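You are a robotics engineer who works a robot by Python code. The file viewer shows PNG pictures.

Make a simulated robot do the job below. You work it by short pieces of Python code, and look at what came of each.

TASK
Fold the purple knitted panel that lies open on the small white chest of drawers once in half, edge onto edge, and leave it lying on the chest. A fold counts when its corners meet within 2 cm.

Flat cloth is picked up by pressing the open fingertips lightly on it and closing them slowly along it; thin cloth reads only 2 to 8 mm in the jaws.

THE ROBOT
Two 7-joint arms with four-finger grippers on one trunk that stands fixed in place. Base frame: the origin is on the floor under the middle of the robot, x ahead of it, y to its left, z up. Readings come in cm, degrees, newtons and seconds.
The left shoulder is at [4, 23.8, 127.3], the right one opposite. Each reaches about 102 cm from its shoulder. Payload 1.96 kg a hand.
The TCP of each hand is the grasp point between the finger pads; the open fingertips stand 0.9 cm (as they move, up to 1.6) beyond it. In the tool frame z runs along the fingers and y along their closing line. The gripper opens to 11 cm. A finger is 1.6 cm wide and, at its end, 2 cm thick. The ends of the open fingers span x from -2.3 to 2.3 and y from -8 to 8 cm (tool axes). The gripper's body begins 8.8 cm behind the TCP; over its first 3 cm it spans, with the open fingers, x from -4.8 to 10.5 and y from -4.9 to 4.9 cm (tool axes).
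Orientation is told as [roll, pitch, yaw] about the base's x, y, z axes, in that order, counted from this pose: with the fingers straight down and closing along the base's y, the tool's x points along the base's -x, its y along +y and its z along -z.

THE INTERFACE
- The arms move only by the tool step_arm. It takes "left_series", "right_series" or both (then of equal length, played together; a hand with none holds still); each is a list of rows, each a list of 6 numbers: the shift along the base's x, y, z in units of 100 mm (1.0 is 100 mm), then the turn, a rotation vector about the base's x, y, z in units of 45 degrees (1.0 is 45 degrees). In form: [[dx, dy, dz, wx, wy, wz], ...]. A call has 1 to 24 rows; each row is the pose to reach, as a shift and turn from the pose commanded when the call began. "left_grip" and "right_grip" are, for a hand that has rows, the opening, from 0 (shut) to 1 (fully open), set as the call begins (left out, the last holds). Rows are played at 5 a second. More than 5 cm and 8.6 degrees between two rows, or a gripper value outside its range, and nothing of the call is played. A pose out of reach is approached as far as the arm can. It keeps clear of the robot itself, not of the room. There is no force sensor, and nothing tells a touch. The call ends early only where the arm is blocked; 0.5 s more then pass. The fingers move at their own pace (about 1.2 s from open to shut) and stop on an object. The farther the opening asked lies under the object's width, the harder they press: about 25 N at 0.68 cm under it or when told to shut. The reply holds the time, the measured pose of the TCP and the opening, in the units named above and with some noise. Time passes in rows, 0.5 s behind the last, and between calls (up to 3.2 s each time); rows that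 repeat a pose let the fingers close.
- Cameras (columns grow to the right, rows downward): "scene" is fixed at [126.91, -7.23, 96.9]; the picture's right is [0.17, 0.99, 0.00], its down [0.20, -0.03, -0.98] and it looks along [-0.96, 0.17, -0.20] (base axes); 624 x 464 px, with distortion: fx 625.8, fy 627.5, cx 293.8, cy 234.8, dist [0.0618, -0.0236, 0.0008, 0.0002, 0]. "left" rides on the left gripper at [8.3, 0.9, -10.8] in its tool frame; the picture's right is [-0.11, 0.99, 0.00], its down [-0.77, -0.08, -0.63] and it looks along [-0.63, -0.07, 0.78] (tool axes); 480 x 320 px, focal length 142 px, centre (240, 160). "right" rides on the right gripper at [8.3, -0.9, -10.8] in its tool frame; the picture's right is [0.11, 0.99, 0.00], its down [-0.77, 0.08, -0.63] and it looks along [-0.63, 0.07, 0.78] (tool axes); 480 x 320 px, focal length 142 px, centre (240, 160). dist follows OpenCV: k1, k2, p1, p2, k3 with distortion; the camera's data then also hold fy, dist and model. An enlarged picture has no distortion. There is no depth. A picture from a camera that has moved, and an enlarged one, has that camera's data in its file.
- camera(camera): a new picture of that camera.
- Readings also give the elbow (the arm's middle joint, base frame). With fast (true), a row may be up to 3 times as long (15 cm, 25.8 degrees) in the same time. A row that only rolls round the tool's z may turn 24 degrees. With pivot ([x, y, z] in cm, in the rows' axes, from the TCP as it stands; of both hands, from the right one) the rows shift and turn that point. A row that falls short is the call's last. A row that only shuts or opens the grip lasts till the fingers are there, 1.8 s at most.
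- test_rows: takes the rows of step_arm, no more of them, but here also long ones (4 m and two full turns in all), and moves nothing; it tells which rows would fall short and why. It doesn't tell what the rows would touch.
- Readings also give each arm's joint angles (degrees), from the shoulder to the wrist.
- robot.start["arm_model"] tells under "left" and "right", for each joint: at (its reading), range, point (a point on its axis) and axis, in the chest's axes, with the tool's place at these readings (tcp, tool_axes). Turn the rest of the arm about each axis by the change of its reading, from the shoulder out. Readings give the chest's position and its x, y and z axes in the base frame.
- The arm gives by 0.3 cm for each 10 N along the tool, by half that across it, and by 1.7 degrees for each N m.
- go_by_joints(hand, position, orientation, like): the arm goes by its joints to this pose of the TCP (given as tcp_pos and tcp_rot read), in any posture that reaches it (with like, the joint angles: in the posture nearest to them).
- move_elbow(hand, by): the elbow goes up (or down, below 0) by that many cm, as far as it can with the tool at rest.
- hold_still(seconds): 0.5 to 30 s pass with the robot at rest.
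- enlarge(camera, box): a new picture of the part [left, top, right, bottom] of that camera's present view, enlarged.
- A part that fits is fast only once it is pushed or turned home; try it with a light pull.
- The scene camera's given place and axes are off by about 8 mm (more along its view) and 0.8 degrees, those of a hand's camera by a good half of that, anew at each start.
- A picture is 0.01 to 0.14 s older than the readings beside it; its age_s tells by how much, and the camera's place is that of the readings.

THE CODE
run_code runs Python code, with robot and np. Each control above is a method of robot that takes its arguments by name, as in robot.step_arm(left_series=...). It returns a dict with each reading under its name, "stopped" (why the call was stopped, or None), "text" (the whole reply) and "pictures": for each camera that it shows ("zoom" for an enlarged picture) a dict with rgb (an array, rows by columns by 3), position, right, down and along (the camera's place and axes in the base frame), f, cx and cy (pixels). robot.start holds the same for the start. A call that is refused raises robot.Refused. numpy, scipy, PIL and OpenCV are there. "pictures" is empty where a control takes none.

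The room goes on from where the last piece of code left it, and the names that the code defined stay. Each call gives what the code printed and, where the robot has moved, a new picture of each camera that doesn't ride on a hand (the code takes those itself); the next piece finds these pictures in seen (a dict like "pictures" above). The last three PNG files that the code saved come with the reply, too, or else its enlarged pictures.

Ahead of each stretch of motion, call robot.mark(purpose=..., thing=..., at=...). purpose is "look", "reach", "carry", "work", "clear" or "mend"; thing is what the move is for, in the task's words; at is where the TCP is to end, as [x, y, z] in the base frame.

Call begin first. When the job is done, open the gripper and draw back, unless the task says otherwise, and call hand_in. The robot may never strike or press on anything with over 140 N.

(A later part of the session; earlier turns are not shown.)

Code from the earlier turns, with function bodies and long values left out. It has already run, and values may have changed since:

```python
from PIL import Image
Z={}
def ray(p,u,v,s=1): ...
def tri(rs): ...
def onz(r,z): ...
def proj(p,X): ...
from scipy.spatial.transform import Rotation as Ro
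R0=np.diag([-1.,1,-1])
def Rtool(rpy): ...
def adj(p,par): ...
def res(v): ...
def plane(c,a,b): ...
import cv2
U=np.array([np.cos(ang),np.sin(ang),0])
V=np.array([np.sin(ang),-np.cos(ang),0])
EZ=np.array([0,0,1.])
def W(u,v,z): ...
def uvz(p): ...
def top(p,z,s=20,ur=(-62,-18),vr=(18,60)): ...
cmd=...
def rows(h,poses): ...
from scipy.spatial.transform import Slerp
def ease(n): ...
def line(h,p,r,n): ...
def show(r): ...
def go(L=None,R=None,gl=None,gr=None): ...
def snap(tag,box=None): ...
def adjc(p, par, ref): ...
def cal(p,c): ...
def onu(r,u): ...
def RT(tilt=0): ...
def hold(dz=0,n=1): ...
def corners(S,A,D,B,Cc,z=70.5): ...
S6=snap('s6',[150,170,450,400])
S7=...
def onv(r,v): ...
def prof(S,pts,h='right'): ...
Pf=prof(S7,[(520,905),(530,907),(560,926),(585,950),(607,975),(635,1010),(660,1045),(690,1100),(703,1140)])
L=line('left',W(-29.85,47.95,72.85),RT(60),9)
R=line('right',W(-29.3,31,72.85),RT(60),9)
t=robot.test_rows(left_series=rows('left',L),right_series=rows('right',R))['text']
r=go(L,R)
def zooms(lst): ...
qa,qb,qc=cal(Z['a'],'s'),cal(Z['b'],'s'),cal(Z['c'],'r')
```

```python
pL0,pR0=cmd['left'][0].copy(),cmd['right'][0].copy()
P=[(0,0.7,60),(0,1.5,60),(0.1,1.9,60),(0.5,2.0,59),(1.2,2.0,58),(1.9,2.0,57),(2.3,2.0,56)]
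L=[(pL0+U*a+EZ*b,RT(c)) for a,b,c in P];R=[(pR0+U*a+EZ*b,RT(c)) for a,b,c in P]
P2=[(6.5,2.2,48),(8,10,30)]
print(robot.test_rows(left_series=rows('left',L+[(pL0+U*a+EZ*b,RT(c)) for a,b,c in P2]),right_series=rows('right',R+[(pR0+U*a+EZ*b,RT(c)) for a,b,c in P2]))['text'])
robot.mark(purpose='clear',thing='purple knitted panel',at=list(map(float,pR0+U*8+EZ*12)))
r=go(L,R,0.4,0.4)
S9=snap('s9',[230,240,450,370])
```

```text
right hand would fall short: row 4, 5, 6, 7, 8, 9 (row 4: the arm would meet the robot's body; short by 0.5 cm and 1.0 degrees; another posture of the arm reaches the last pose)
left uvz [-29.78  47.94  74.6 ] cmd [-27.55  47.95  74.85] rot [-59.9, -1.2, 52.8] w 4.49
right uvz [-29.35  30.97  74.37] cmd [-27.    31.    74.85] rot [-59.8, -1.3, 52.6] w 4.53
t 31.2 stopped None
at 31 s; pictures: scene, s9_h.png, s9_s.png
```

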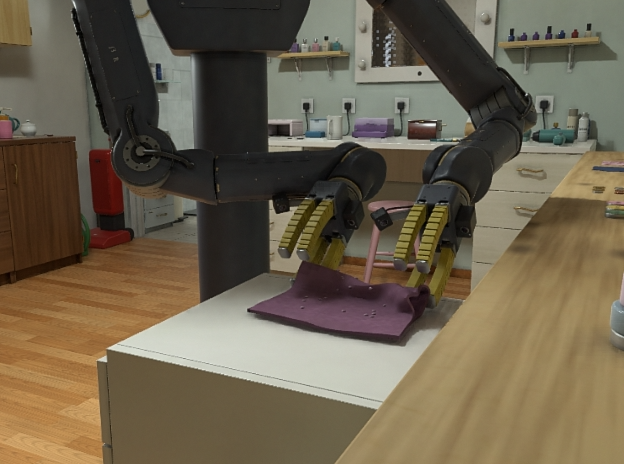

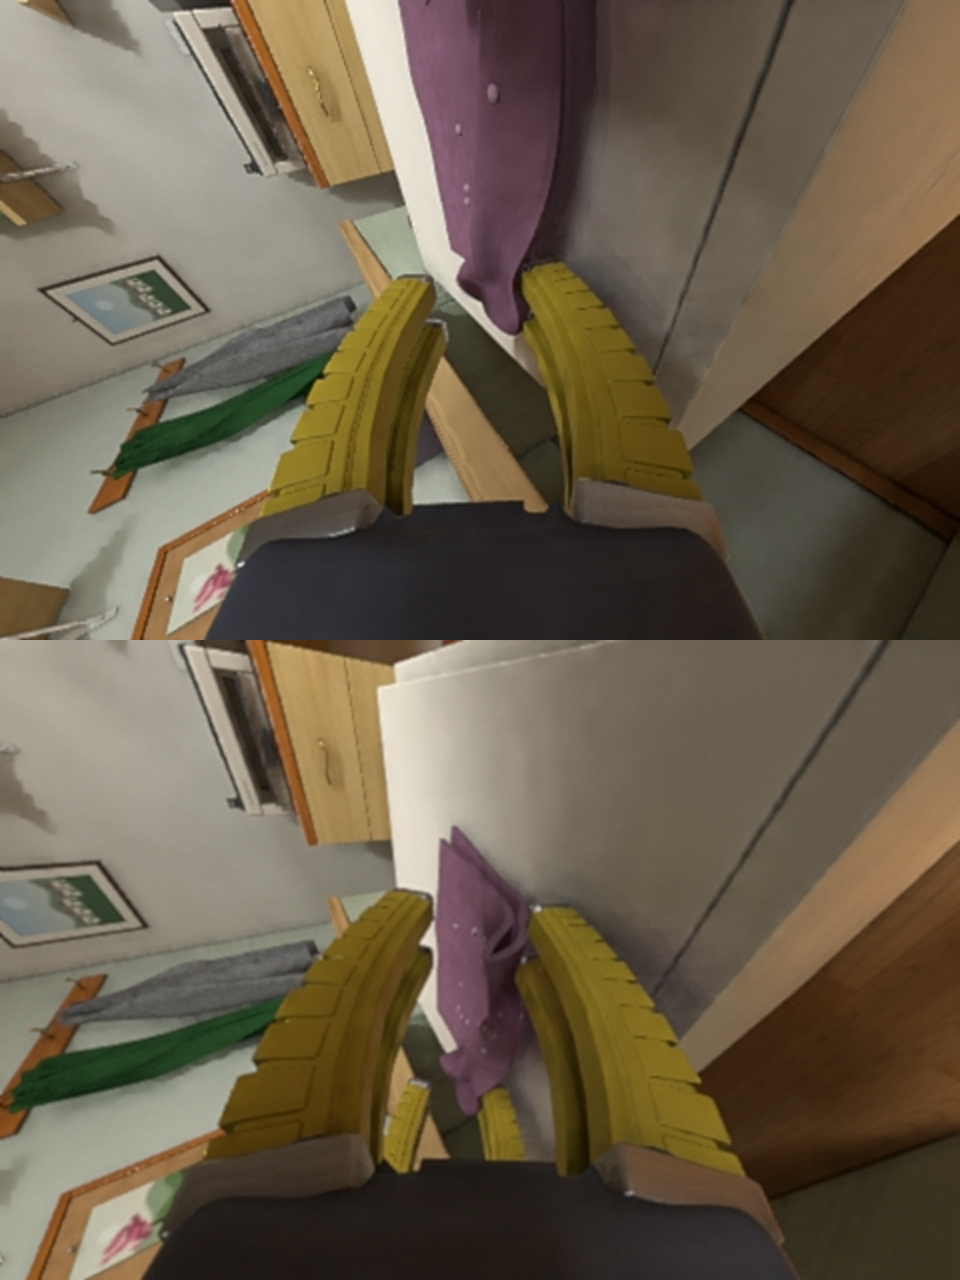

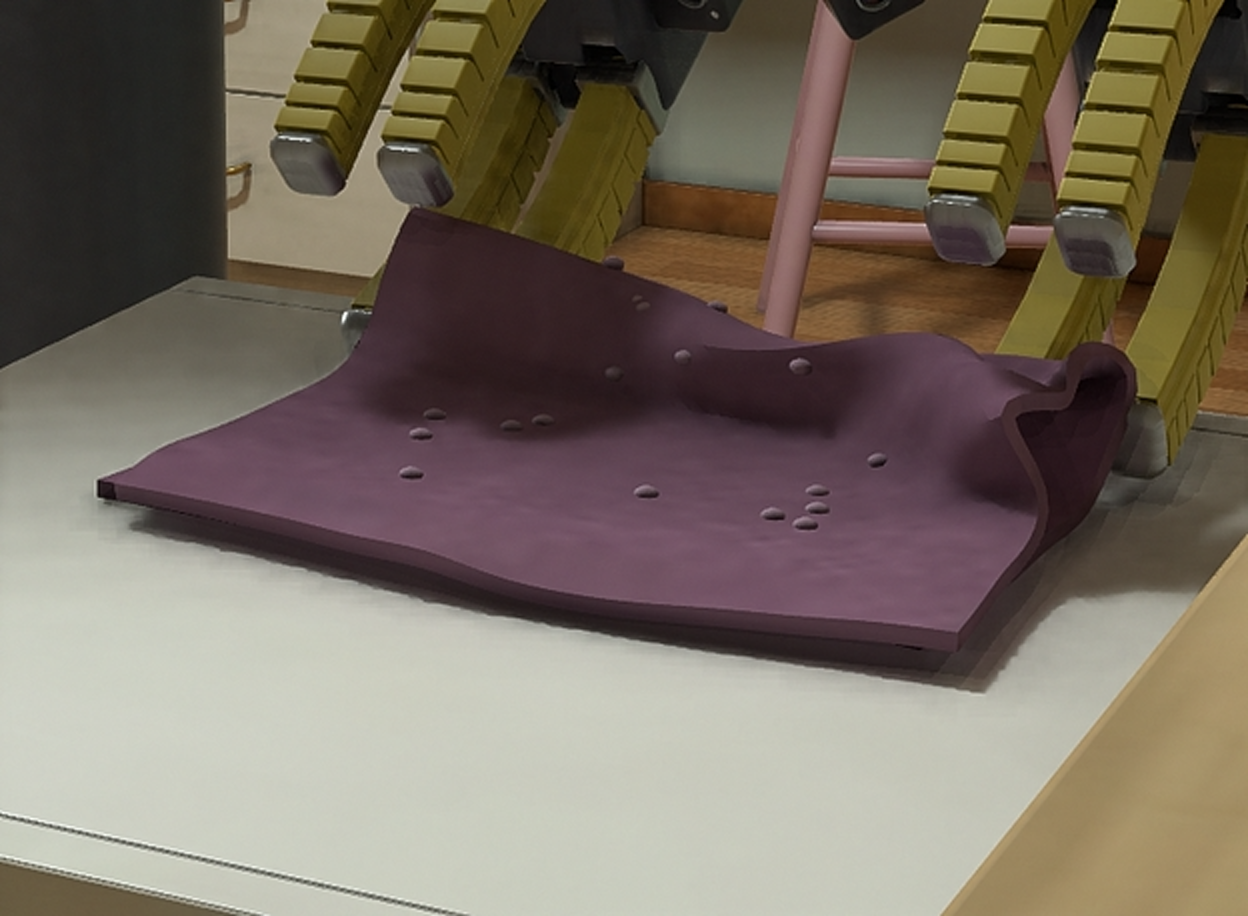

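```python
print(r['text'])
rr=robot.camera(camera='scene'); print(rr['text'])
for h in('left','right'):
    cmd[h]=(np.array(r[h+'_tcp_pos']),Ro.from_euler('xyz',r[h+'_tcp_rot'],degrees=True))
pL0,pR0=cmd['left'][0].copy(),cmd['right'][0].copy()
def mk(P): return [(pL0+U*a+EZ*b,RT(c)) for a,b,c in P],[(pR0+U*a+EZ*b,RT(c)) for a,b,c in P]
for P in ([(0.3,0,57),(1,0,53),(2,0,48),(3.2,0,42),(4.5,0,36),(5.5,0.3,30),(6,3,24),(6,8,15),(5,14,5)],
          [(0.3,0,58),(1,0,55),(2,0,51),(3.2,0,47),(4.5,0,42),(5.5,0.3,38),(6,3,30),(6,8,20),(5,14,5)]):
    L,R=mk(P);print(robot.test_rows(left_series=rows('left',L),right_series=rows('right',R))['text'])
```

```text
time: 31.2
left_tcp_pos: [52.53, 20.64, 74.6]
left_tcp_rot: [-59.9, -1.2, 52.8]
left_gripper_width: 4.49
left_joint angles: [6.4, 43.9, -41.5, 105.9, 32.2, -24.5, 107.1]
left_elbow: [10.16, 52.99, 94.45]
right_tcp_pos: [42.04, 7.29, 74.37]
right_tcp_rot: [-59.8, -1.3, 52.6]
right_gripper_width: 4.53
right_joint angles: [23.4, -7.0, -84.0, 82.8, 38.9, -162.8, 89.4]
right_elbow: [21.62, -14.88, 87.33]
right hand out of reach, approached as far as the arm can: row 3 (row 3: the arm would meet the robot's body; short by 0.4 cm and 0.0 degrees)
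left joints allow a turn about the tool's z of: [360.0, -120.0]
right joints allow a turn about the tool's z of: [0.0, -260.0]
chest position: [0.02, -0.07, 127.25]
chest axes: [[1.0, 0.0, -0.0001], [0.0, 1.0, 0.0], [0.0001, 0.0, 1.0]]
taken
right hand would fall short: row 7, 8, 9 (row 7: the arm would meet the robot's body; short by 2.6 cm and 6.0 degrees; another posture of the arm reaches the last pose)
right hand would fall short: row 3, 4, 5, 6, 7, 8, 9 (row 3: the arm would meet the robot's body; short by 1.0 cm and 4.0 degrees; another posture of the arm reaches the last pose)
at 31 s; pictures: scene
```

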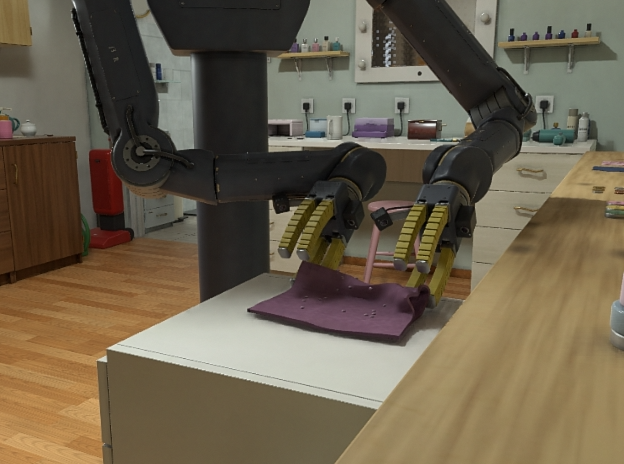

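```python
cmd['left']=(W(-29.75,47.95,74.75),RT(60)); pL0=cmd['left'][0].copy()
def mk(P): return [(pL0+U*a+EZ*(b-0.15*min(a,2)/2)+V*0,RT(c)) for a,b,c,d in P],[(pR0+U*a+EZ*b-V*d,RT(c)) for a,b,c,d in P]
base=[(0.2,0,58,0),(0.6,0,55,0),(1.2,0,51,0),(2,0,46.5,0),(2.9,0,41.5,0),(3.8,0,36.5,0),(4.6,0.1,31.5,0)]
for tail in ([(5.2,0.5,26,0),(5.5,1.5,20,0),(5.4,3.2,14,0.3),(4.8,5.5,9,1),(3.8,8,5,2),(2.6,10.3,2,3),(1.6,12,0.5,3.7),(1.2,12.6,0,4)],):
    L,R=mk(base+tail);print(robot.test_rows(left_series=rows('left',L),right_series=rows('right',R))['text'])
```

```text
right hand would fall short: row 10 (row 10: the arm would meet the robot's body; short by 1.6 cm and 6.0 degrees; another posture of the arm reaches the last pose)
at 31 s; pictures: scene
```

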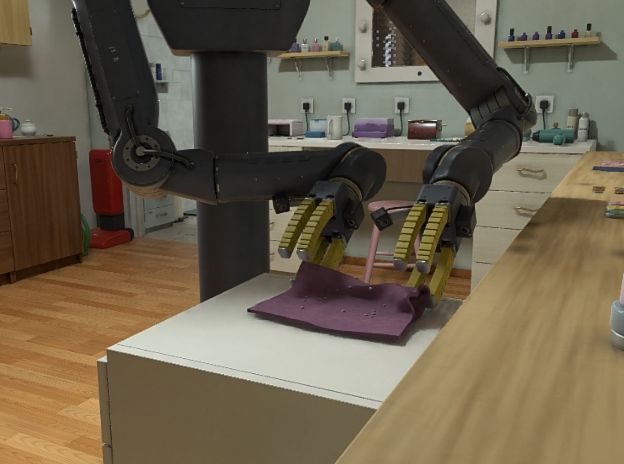

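```python
tails={'a':[(5.0,0.5,25,0),(5.1,1.3,18,0.2),(4.8,2.8,11,0.8),(4.1,5,5,1.7),(3.1,7.5,1,2.8),(2.0,10,0,3.8),(1.1,11.8,0,4.6),(0.8,12.4,0,4.9)],
'b':[(5.0,0.5,25,0.2),(5.0,1.3,18,0.8),(4.5,2.8,11,1.7),(3.6,5,5,2.8),(2.4,7.5,1,4),(1.2,10,0,5),(0.3,11.8,0,5.7),(0,12.4,0,6)]}
for k,tail in tails.items():
    L,R=mk(base+tail);print(k,robot.test_rows(left_series=rows('left',L),right_series=rows('right',R))['text'])
```

```text
a every row is in reach
b right hand would fall short: row 10, 11, 12, 13, 14, 15 (row 10: the arm would meet the robot's body; short by 1.2 cm and 5.0 degrees; another posture of the arm reaches the last pose)
at 31 s; pictures: scene
```

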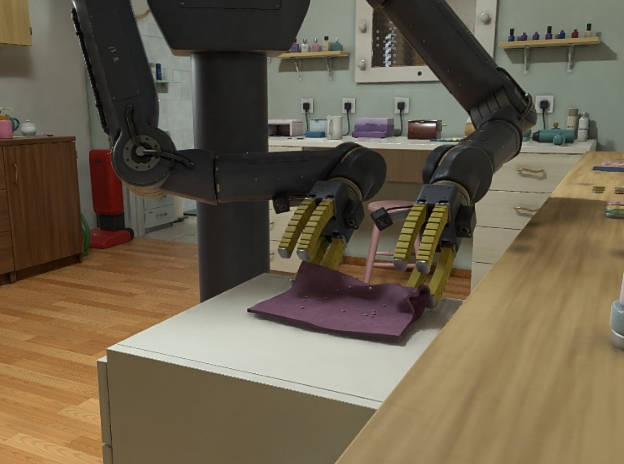

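```python
L,R=mk(base+[(5.0,0.5,25,0),(5.1,1.3,18,0),(4.8,2.6,12,0),(4.4,3.8,8,0)])
t=robot.test_rows(left_series=rows('left',L),right_series=rows('right',R))['text'];print(t)
if t.startswith('every row'):
    robot.mark(purpose='clear',thing='purple knitted panel',at=list(map(float,R[-1][0])))
    r=go(L,R); print(r['text'])
    S10=snap('s10',[230,240,450,370])
```

```text
every row is in reach
left uvz [-25.43  47.87  78.35] cmd [-25.35  47.95  78.4 ] rot [-7.8, -0.3, 52.1] w 4.49
right uvz [-24.97  30.87  78.29] cmd [-24.95  30.97  78.17] rot [-8.2, 0.0, 52.3] w 4.53
t 34.1 stopped None
time: 34.1
left_tcp_pos: [49.0, 23.18, 78.35]
left_tcp_rot: [-7.8, -0.3, 52.1]
left_gripper_width: 4.49
left_joint angles: [35.6, 43.5, -58.0, 112.2, 82.5, -104.8, 141.4]
left_elbow: [25.12, 52.25, 100.67]
right_tcp_pos: [38.47, 9.83, 78.29]
right_tcp_rot: [-8.2, 0.0, 52.3]
right_gripper_width: 4.53
right_joint angles: [29.3, -1.8, -66.7, 102.8, 91.3, -160.5, 91.7]
right_elbow: [26.77, -19.43, 89.54]
left joints allow a turn about the tool's z of: [310.0, -30.0]
right joints allow a turn about the tool's z of: [80.0, -260.0]
chest position: [0.04, -0.08, 127.25]
chest axes: [[1.0, 0.0, -0.0002], [0.0, 1.0, 0.0001], [0.0002, -0.0001, 1.0]]
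at 34 s; pictures: scene, s10_h.png, s10_s.png
```

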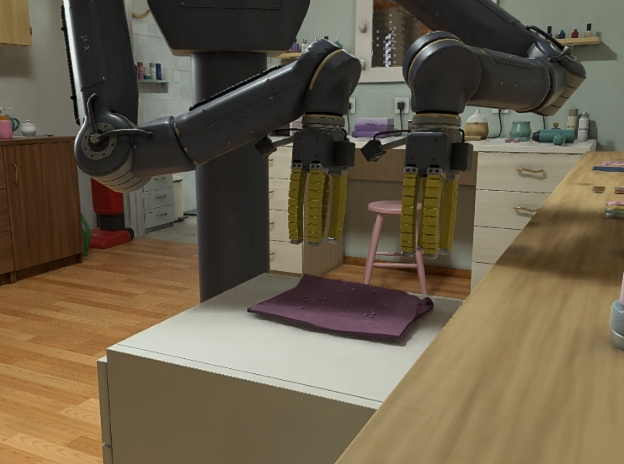

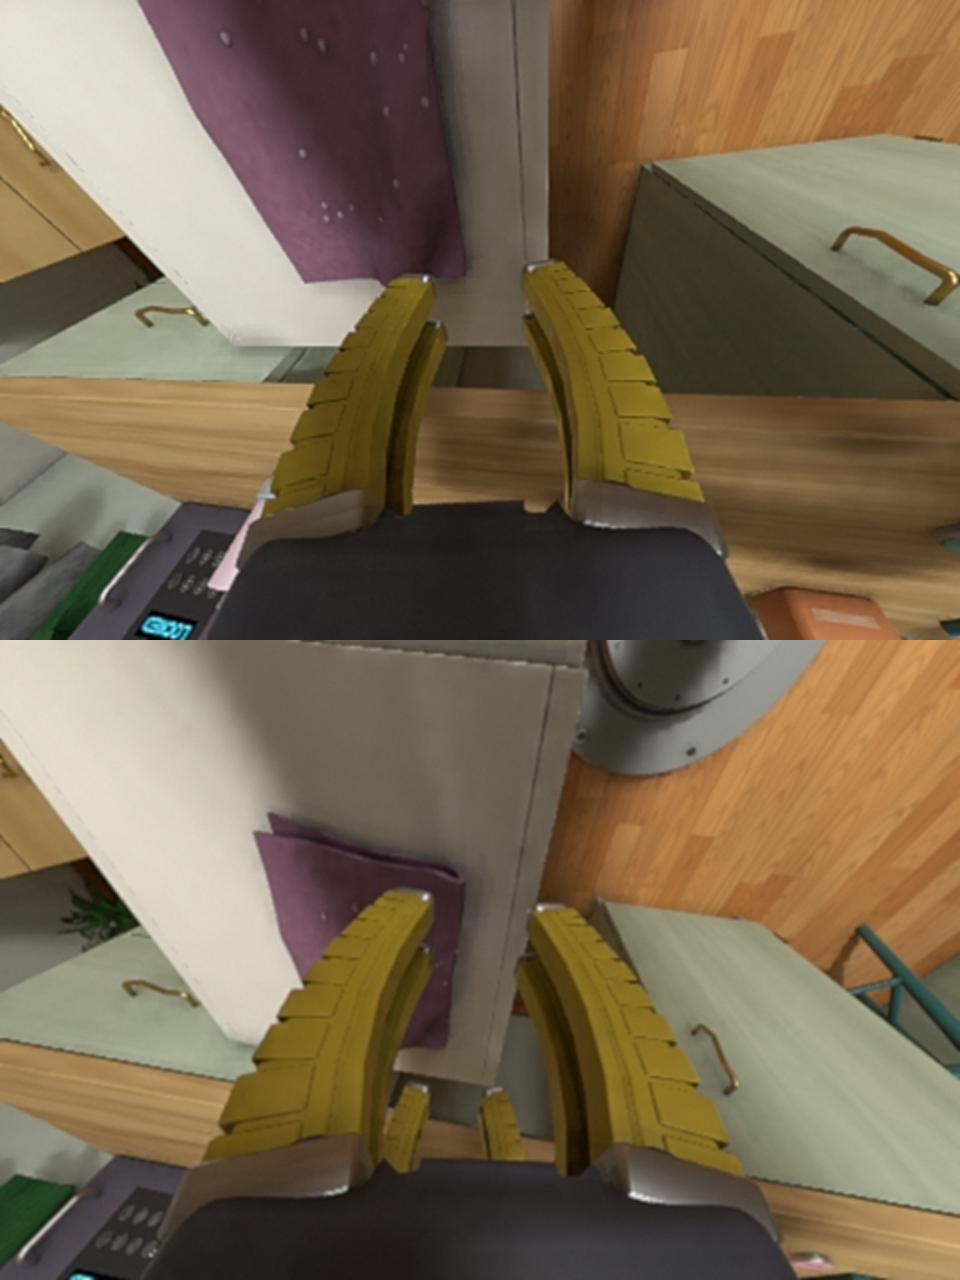

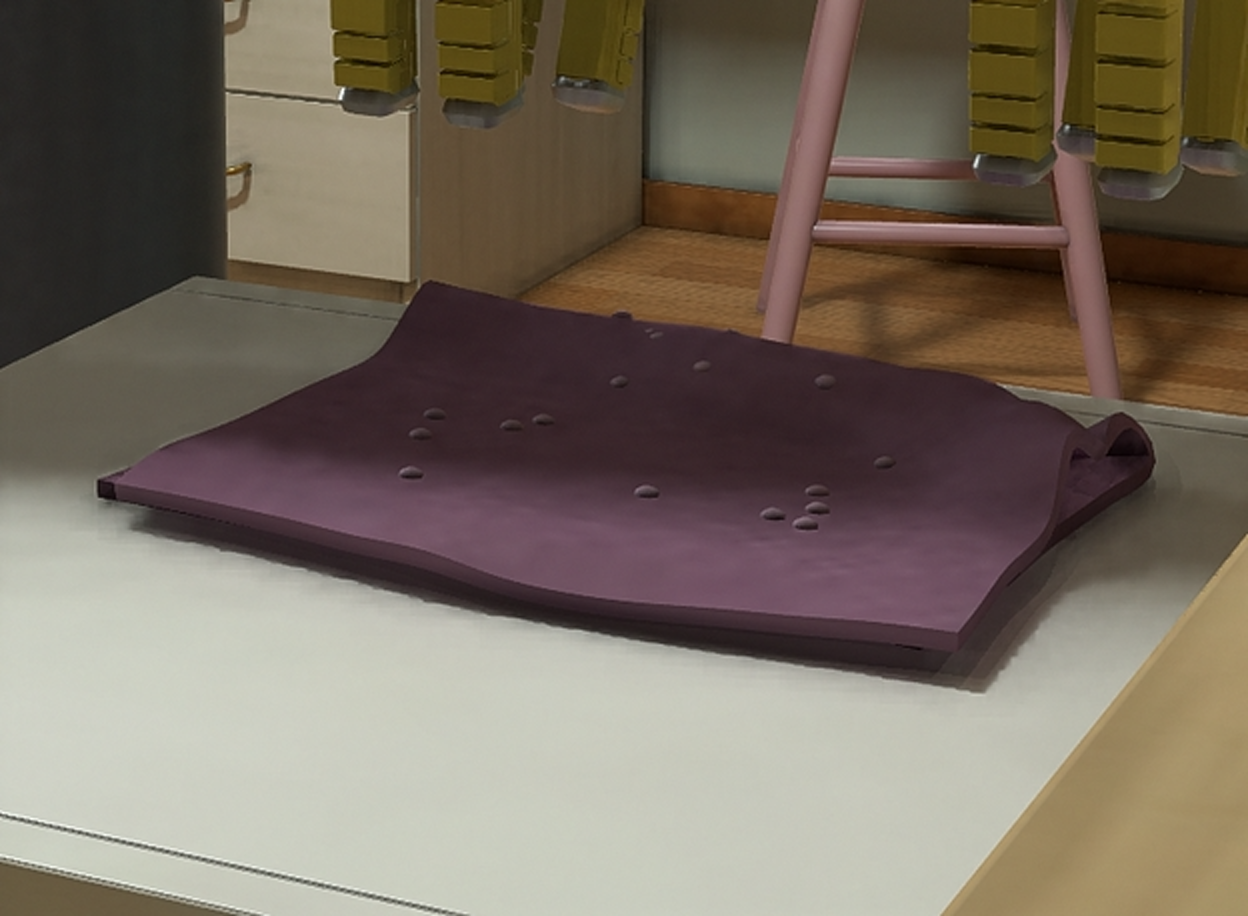

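```python
zooms([('a','scene',[235,270,315,330]),('b','scene',[365,290,445,350]),('c','right',[115,70,245,157])])
```

```text
at 34 s; pictures: a.png, b.png, c.png
```

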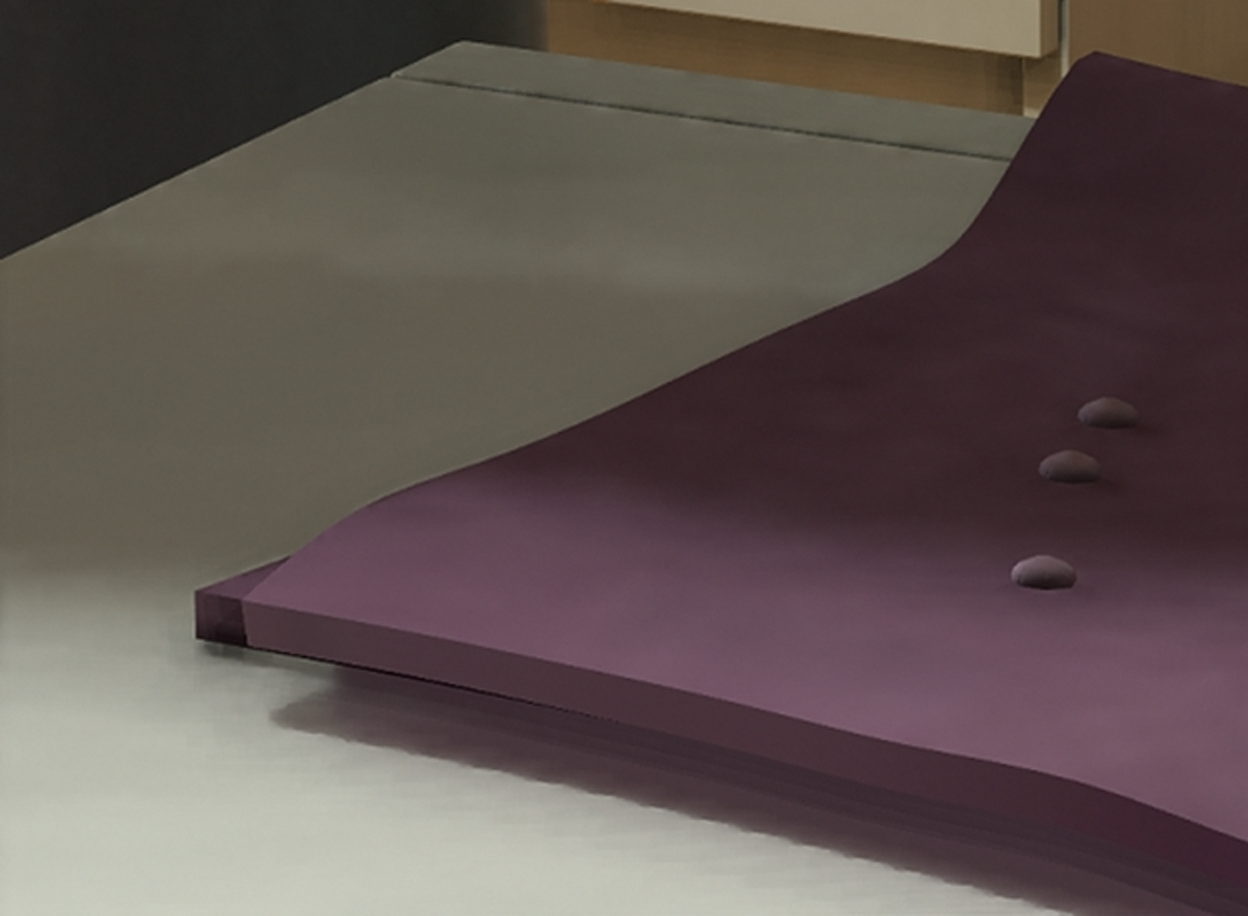

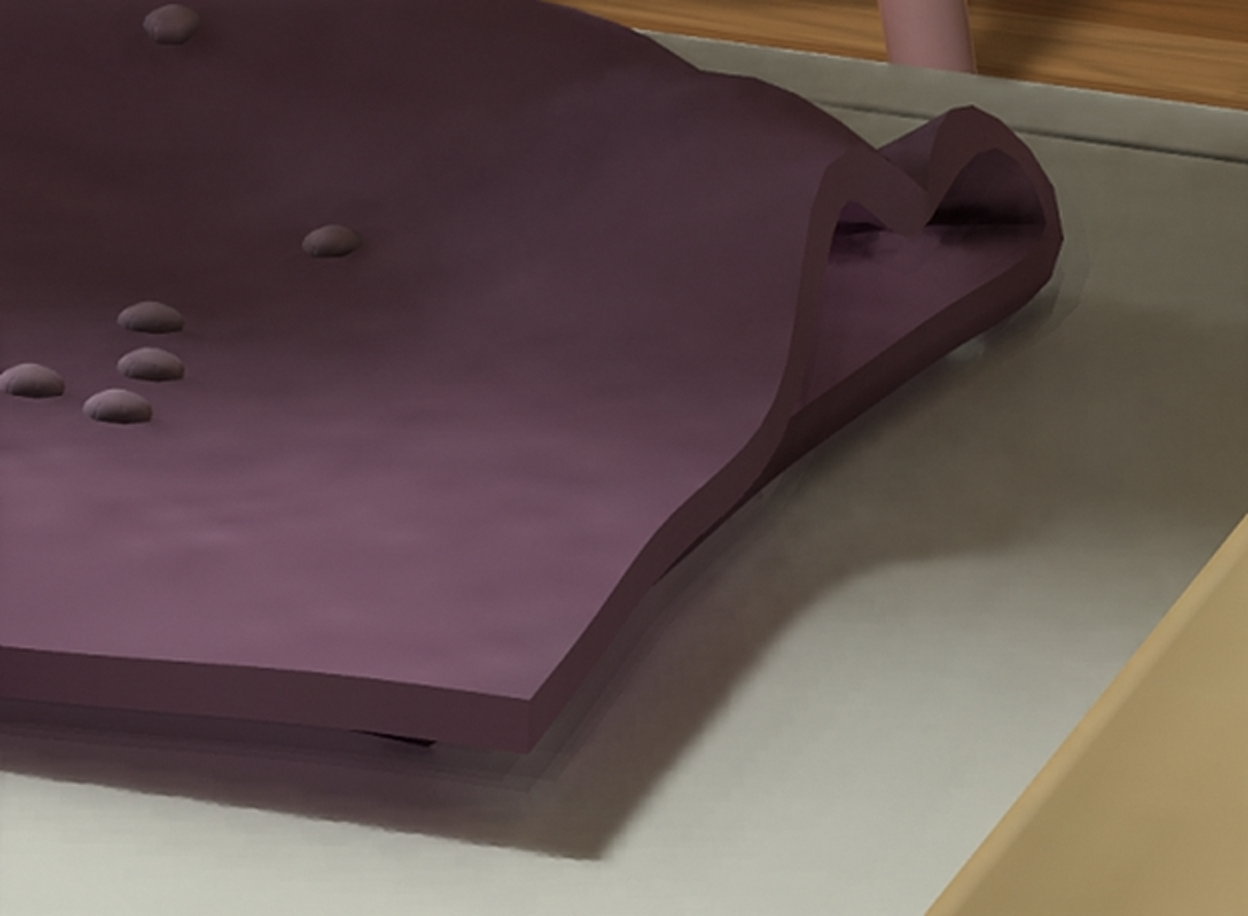

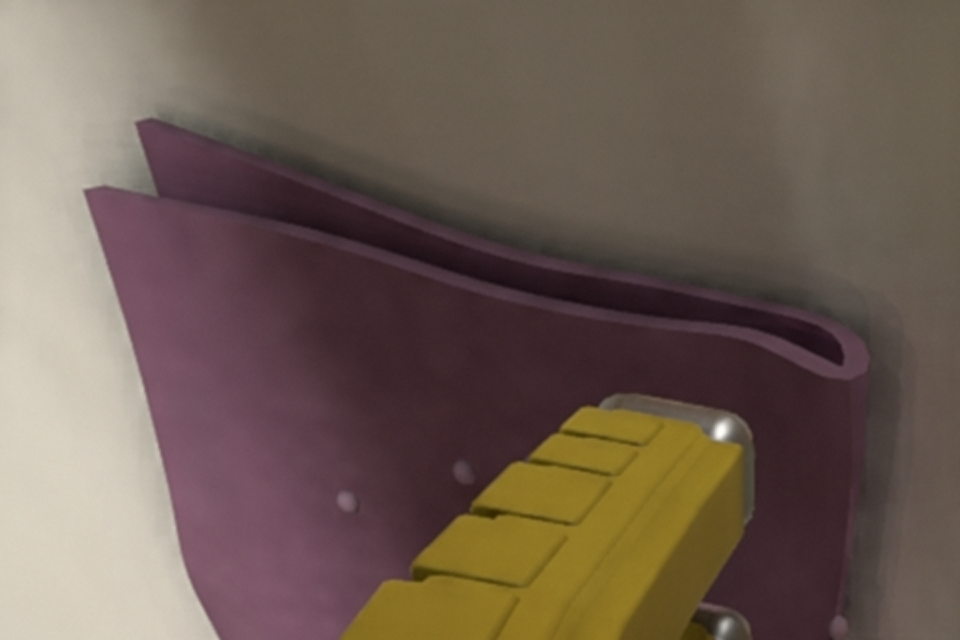

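```python
zooms([('d','left',[130,85,250,165]),('e','right',[170,160,270,227])])
```

```text
at 34 s; pictures: d.png, e.png
```

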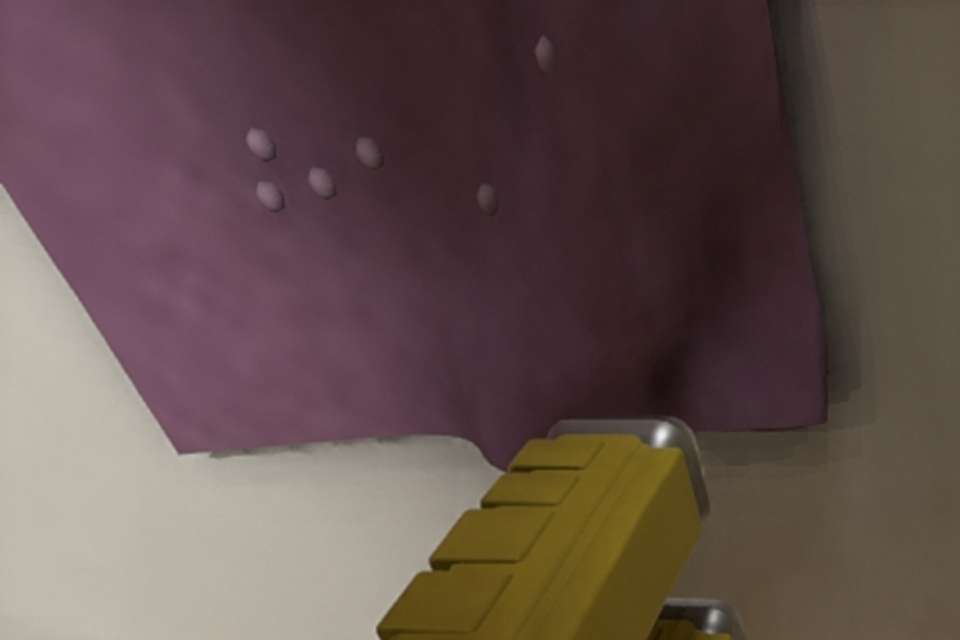

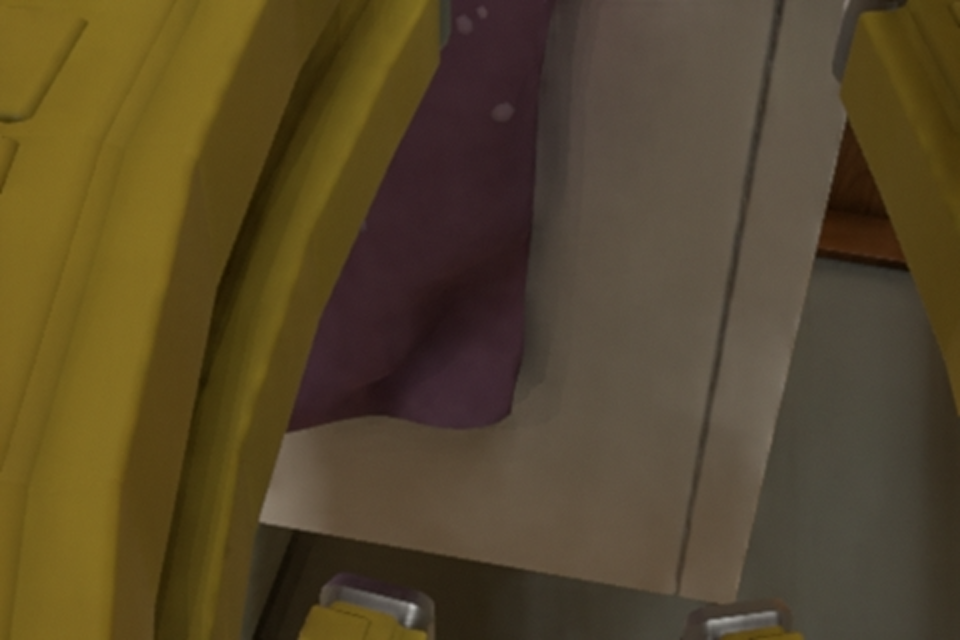

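```python
qa,qb,qc,qd=cal(Z['a'],'s'),cal(Z['b'],'s'),cal(Z['c'],'r'),cal(Z['d'],'l')
K={}
for k,q,uv,q2,suv in[('Atop',qc,(84,190),qa,(242,600)),('Abot',qc,(104,186),qa,(248,645)),('Dtop',qc,(135,123),qa,(196,591)),('Dbot',qc,(151,118),qa,(197,638)),('Btop',qd,(178,453),qb,(531,699)),('foldtop',qc,(845,378),qa,(1095,53))]:
    x,e=tri([ray(q,*uv,2),ray(q2,*suv,2)]); K[k]=x; print(k,uvz(x),np.array(e))
print('A-D',np.linalg.norm(K['Atop']-K['Dtop']),np.linalg.norm(K['Abot']-K['Dbot']))
Bb=onz(ray(qb,528,750,2),K['Btop'][2]-0.44)
for z in(70.0,70.05,70.1,70.15):
    Cb=onz(ray(qb,434,745,2),z); print(z,uvz(Cb),uvz(Bb),np.linalg.norm(Cb-Bb))
print('ripple',[uvz(onv(ray(qb,*uv,2),49.6)) for uv in[(850,150),(925,190),(970,106),(1062,240)]])
```

```text
Atop [-41.28  29.34  70.9 ] [0.04 0.04]
Abot [-41.24  29.36  70.49] [0.04 0.04]
Dtop [-40.18  28.19  70.47] [0.04 0.04]
Dbot [-40.2   28.19  70.05] [0.04 0.04]
Btop [-41.98  49.6   71.1 ] [0.05 0.05]
foldtop [-26.94  30.21  72.29] [0. 0.]
A-D 1.6525026048945632 1.62915482701147
70.0 [-40.47  48.41  70.  ] [-41.86  49.61  70.66] 1.948249798347108
70.05 [-40.59  48.46  70.05] [-41.86  49.61  70.66] 1.8192106506683081
70.1 [-40.71  48.5   70.1 ] [-41.86  49.61  70.66] 1.6917344676675232
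70.15 [-40.84  48.54  70.15] [-41.86  49.61  70.66] 1.5662029336990093
ripple [array([-33.85,  49.6 ,  73.06]), array([-31.55,  49.6 ,  72.05]), array([-30.25,  49.6 ,  72.42]), array([-27.03,  49.6 ,  70.28])]
at 34 s; pictures: none, as the robot has not moved
```

```python
qs=cal(S6['s'],'s')
print('shut tips',uvz(onu(ray(qs,365,208,2),-49.4)),uvz(onu(ray(qs,820,268,2),-49.9)))
def arc(h,p,r,n):
    p0,r0=cmd[h]; sl=Slerp([0,1],Ro.concatenate([r0,r])); d=p-p0
    return [(p0+np.r_[d[:2]*s_,d[2]*s_**2],sl(min(s_,1))) for s_ in ease(n)]
L=arc('left',W(-36.8,48.2,74.7),RT(0),9);R=arc('right',W(-36.2,31.3,74.5),RT(0),9)
t=robot.test_rows(left_series=rows('left',L),right_series=rows('right',R))['text'];print(t)
if t.startswith('every row'):
    robot.mark(purpose='reach',thing='top layer of the purple knitted panel',at=list(map(float,W(-35.7,31.3,72.2))))
    r=go(L,R,0.1,0.1)
    S11=snap('s11',[230,240,450,370])
```

```text
shut tips [-49.4   32.58  84.12] [-49.9   46.59  83.86]
every row is in reach
left uvz [-36.87  48.34  74.69] cmd [-36.8  48.2  74.7] rot [0.1, 0.0, 52.0] w 1.26
right uvz [-36.13  31.36  74.34] cmd [-36.2  31.3  74.5] rot [-0.3, 0.1, 52.2] w 1.31
t 36.3 stopped None
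at 36 s; pictures: scene, s11_h.png, s11_s.png
```

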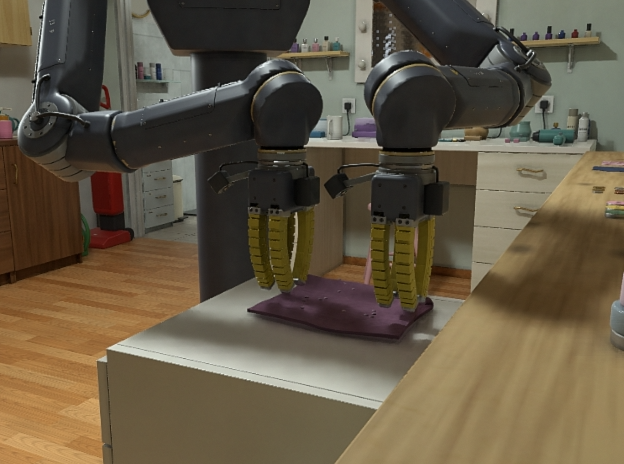

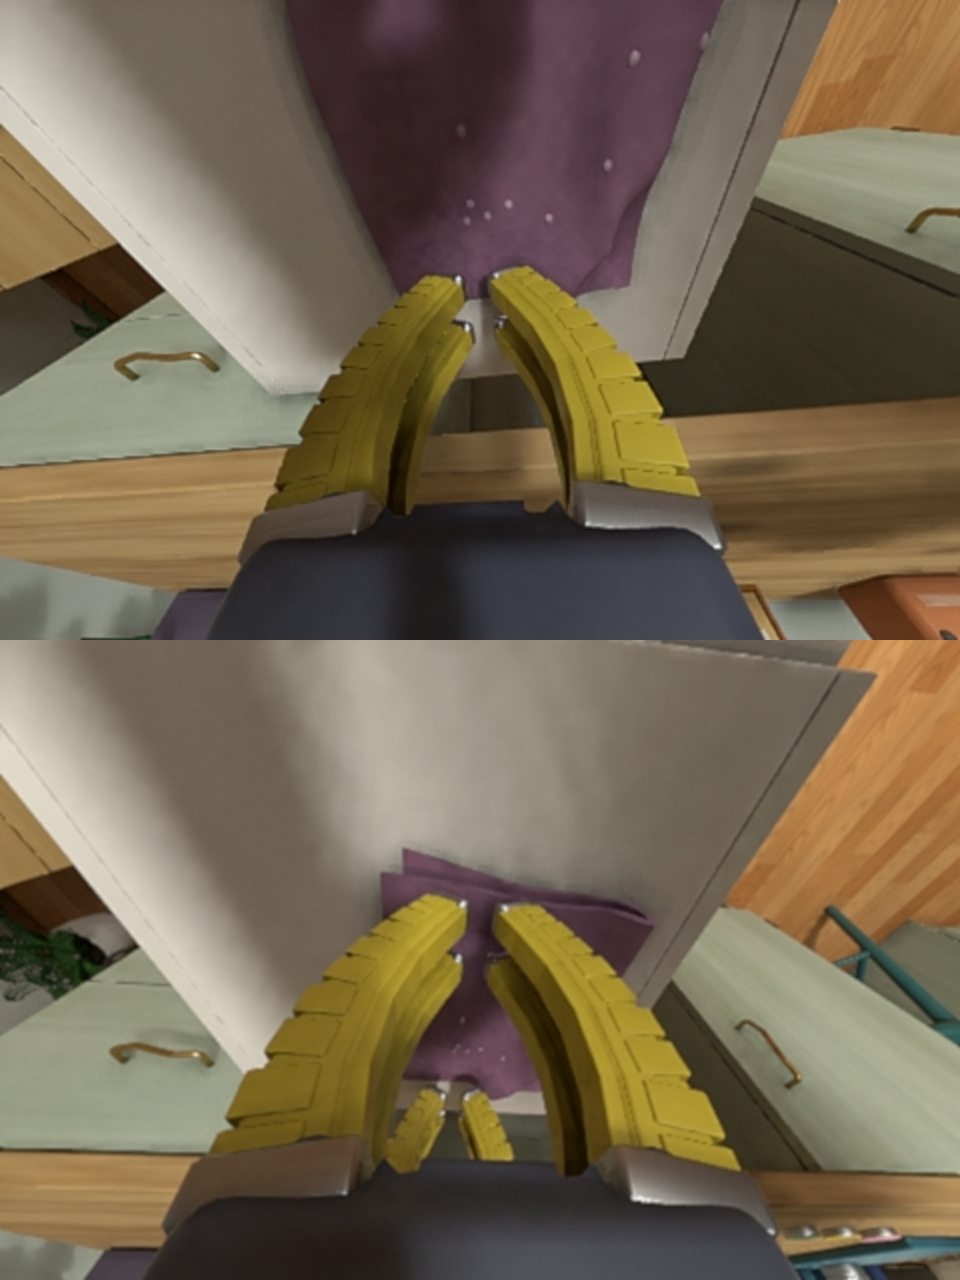

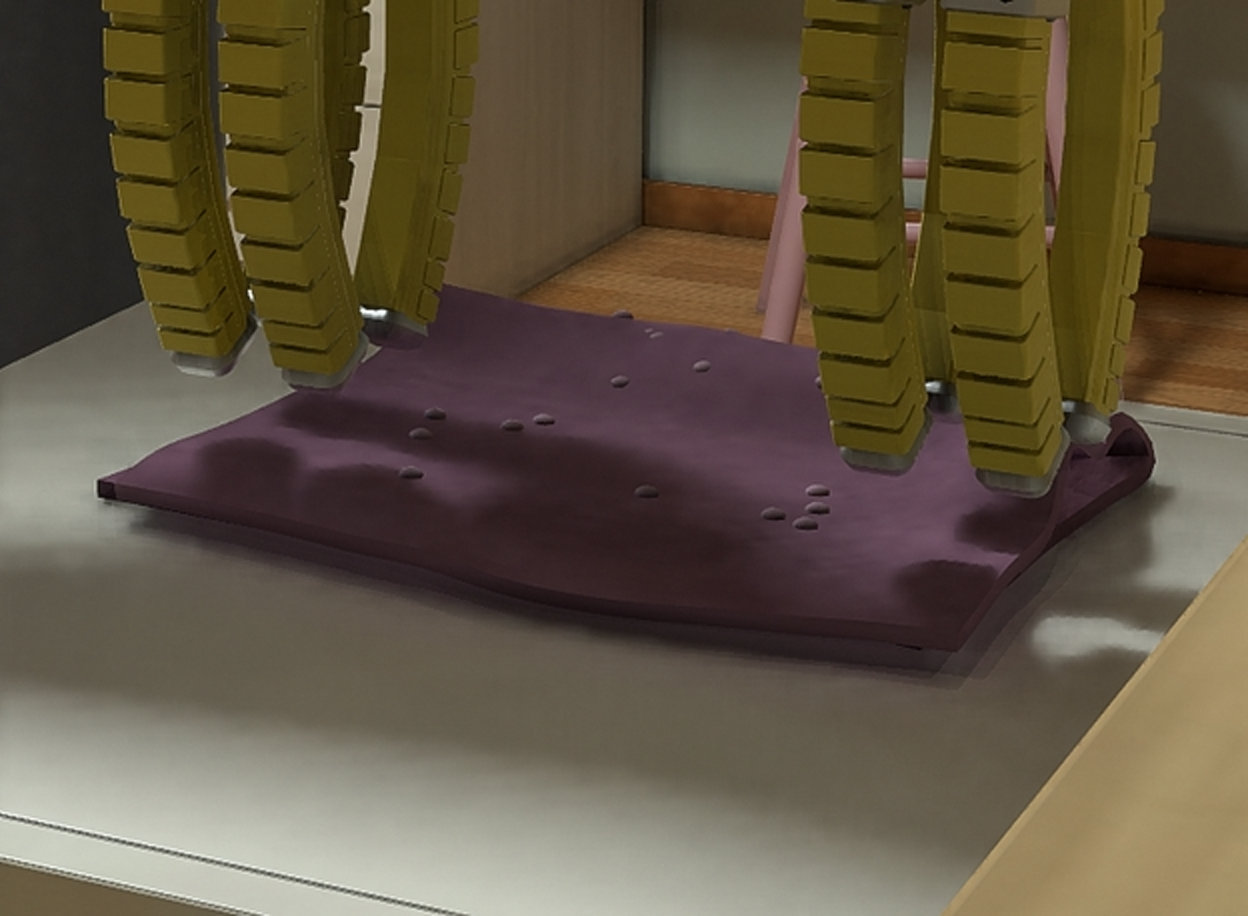

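```python
qs,ql=cal(S11['s'],'s'),cal(S11['left'],'l')
for uv,u in[((310,390),-38.4),((198,377),-38.4),((878,474),-39.1),((1012,497),-39.1),((1085,445),-34.6)]: print(uvz(onu(ray(qs,*uv,2),u)))
for uv,suv in[((467,221),(805,523)),((508,204),(817,490)),((461,130),(646,491))]:
    x,e=tri([ray(ql,*uv,2),ray(qs,*suv,2)]); print(uvz(x),np.array(e))
```

```text
[-38.4   32.83  72.85]
[-38.4   29.84  72.74]
[-39.1   46.86  73.18]
[-39.1   49.78  73.12]
[-34.6   50.01  72.98]
[-37.12  44.51  71.09] [0.01 0.01]
[-34.93  43.96  71.1 ] [0.02 0.02]
[-36.73  40.57  71.1 ] [0.01 0.01]
at 36 s; pictures: none, as the robot has not moved
```

```python
Lp=[(-36.7,74.45),(-36.5,73.9),(-36.25,73.25),(-36.0,72.7),(-35.8,72.38),(-35.6,72.3),(-35.4,72.3)]
Rp=[(-36.2,74.3),(-36.15,73.8),(-36.1,73.2),(-36.0,72.65),(-35.85,72.35),(-35.6,72.28),(-35.35,72.28)]
L=[(W(u,48.2,z),RT(0)) for u,z in Lp];R=[(W(u,31.3,z),RT(0)) for u,z in Rp]
robot.mark(purpose='work',thing='top layer of the purple knitted panel',at=list(map(float,W(-34.6,31.3,72.3))))
r=go(L,R)
zooms([('a','scene',[235,270,315,330]),('b','scene',[365,290,445,350]),('c','right',[170,85,340,198])])
```

```text
left uvz [-35.25  48.27  72.2 ] cmd [-35.4  48.2  72.3] rot [0.0, -0.1, 52.0] w 1.26
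right uvz [-35.32  31.41  72.19] cmd [-35.35  31.3   72.28] rot [-0.3, 0.1, 52.2] w 1.24
t 38.2 stopped None
at 38 s; pictures: scene, a.png, b.png, c.png
```

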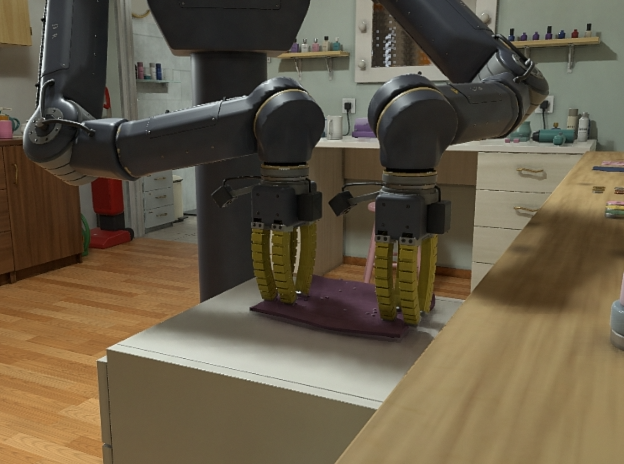

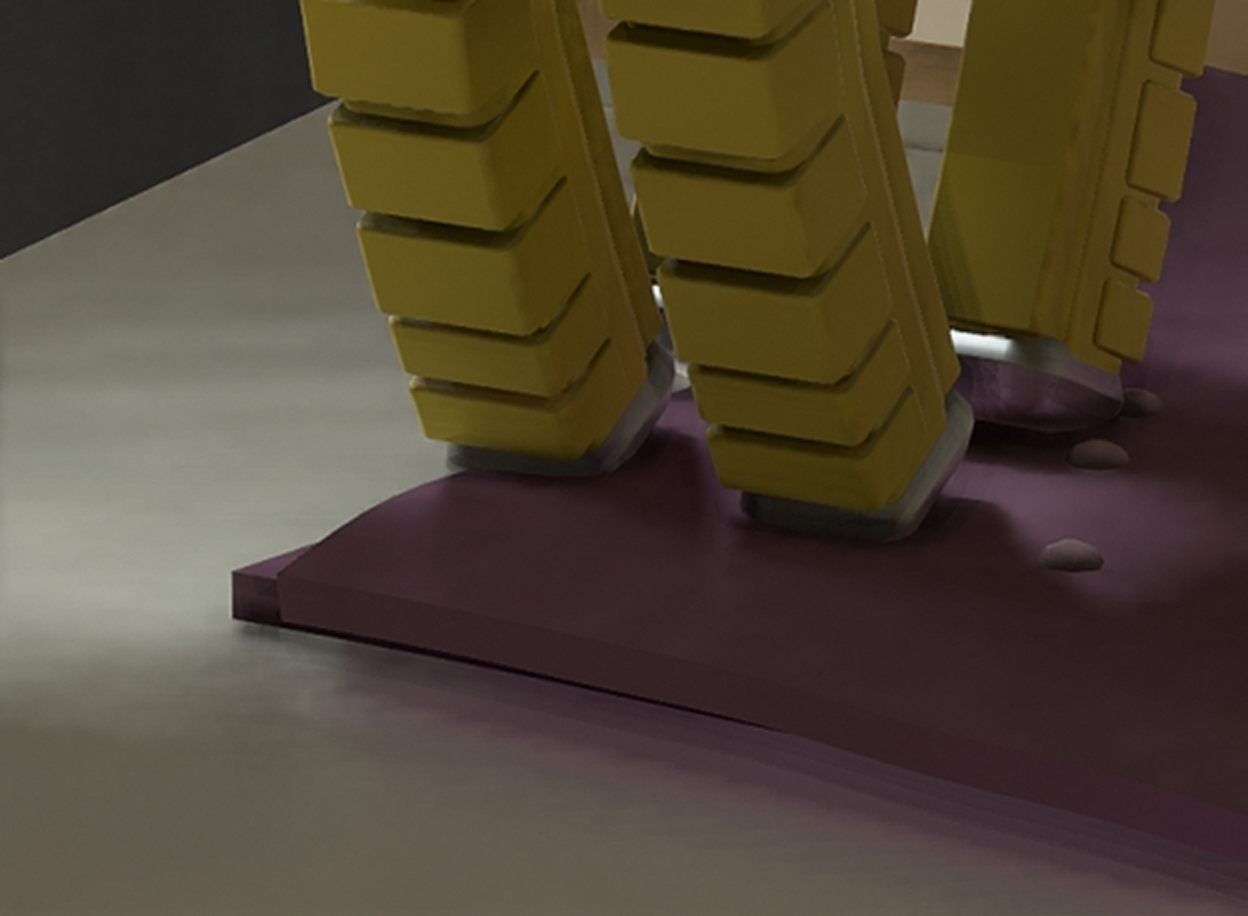

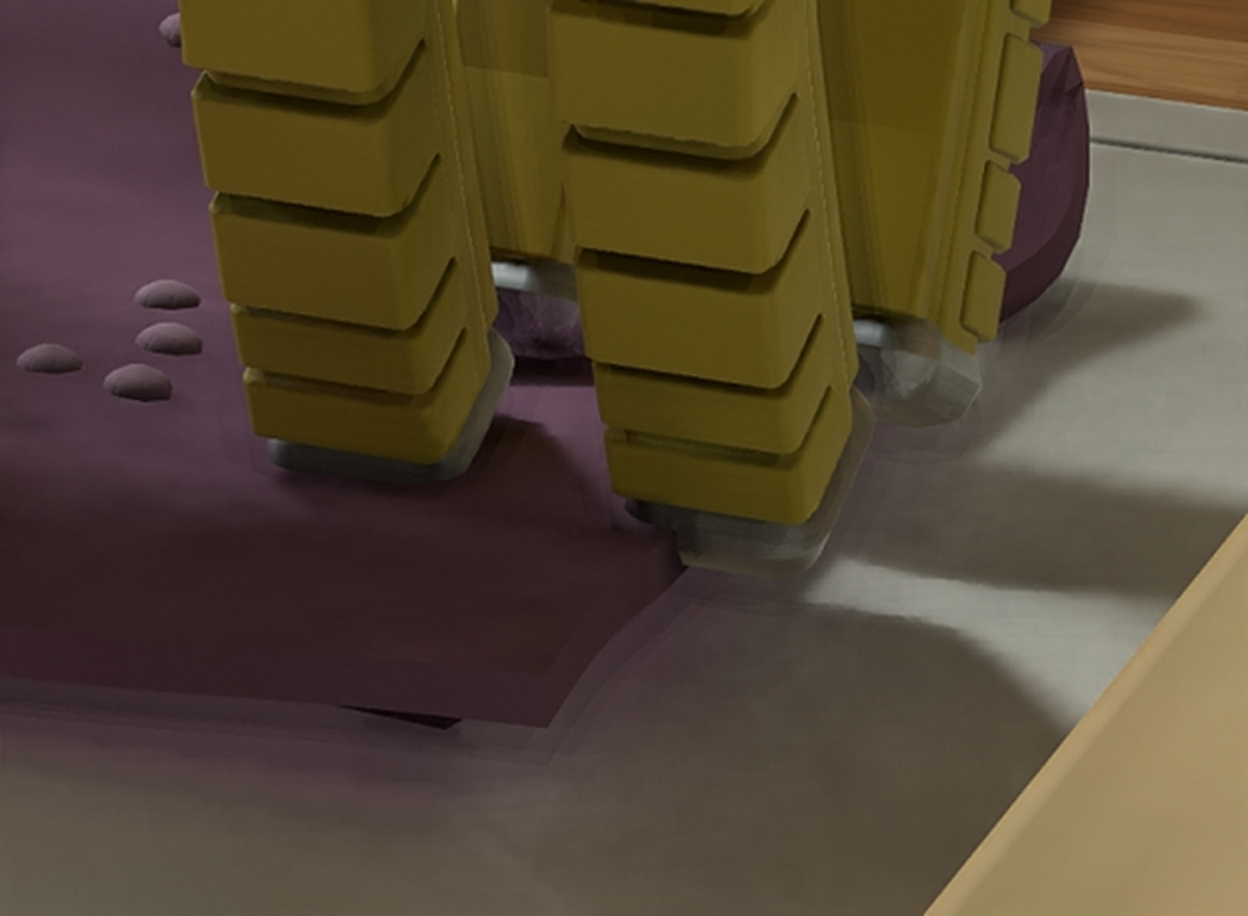

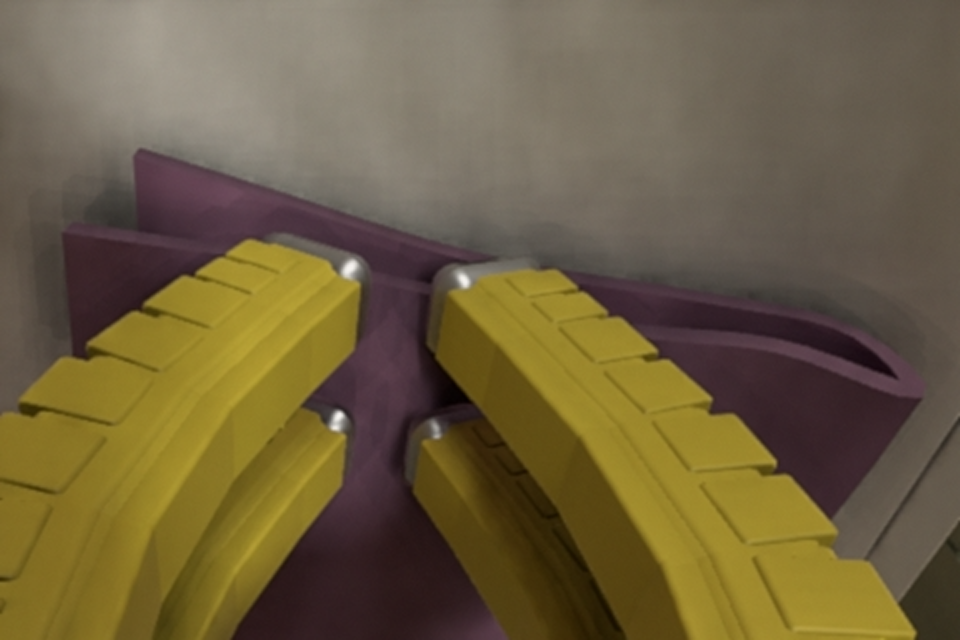

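```python
qa,qb,qc=cal(Z['a'],'s'),cal(Z['b'],'s'),cal(Z['c'],'r')
for k,q,uv,q2,suv in[('Atop',qc,(63,234),qa,(279,573)),('Dtop',qc,(134,156),qa,(232,571))]:
    x,e=tri([ray(q,*uv,2),ray(q2,*suv,2)]); K[k]=x; print(k,uvz(x),np.array(e))
print('A-D',np.linalg.norm(K['Atop']-K['Dtop']))
print(uvz(onz(ray(qb,549,726,2),70.62)),uvz(onz(ray(qb,447,729,2),70.1)))
S12=snap('s12',[230,240,450,370])
zooms([('d','left',[130,85,360,238])])
```

```text
Atop [-40.74  29.41  71.01] [0.07 0.07]
Dtop [-39.62  28.23  70.51] [0.06 0.06]
A-D 1.6977232721460191
[-41.22  49.56  70.62] [-40.35  48.48  70.1 ]
at 38 s; pictures: s12_h.png, s12_s.png, d.png
```

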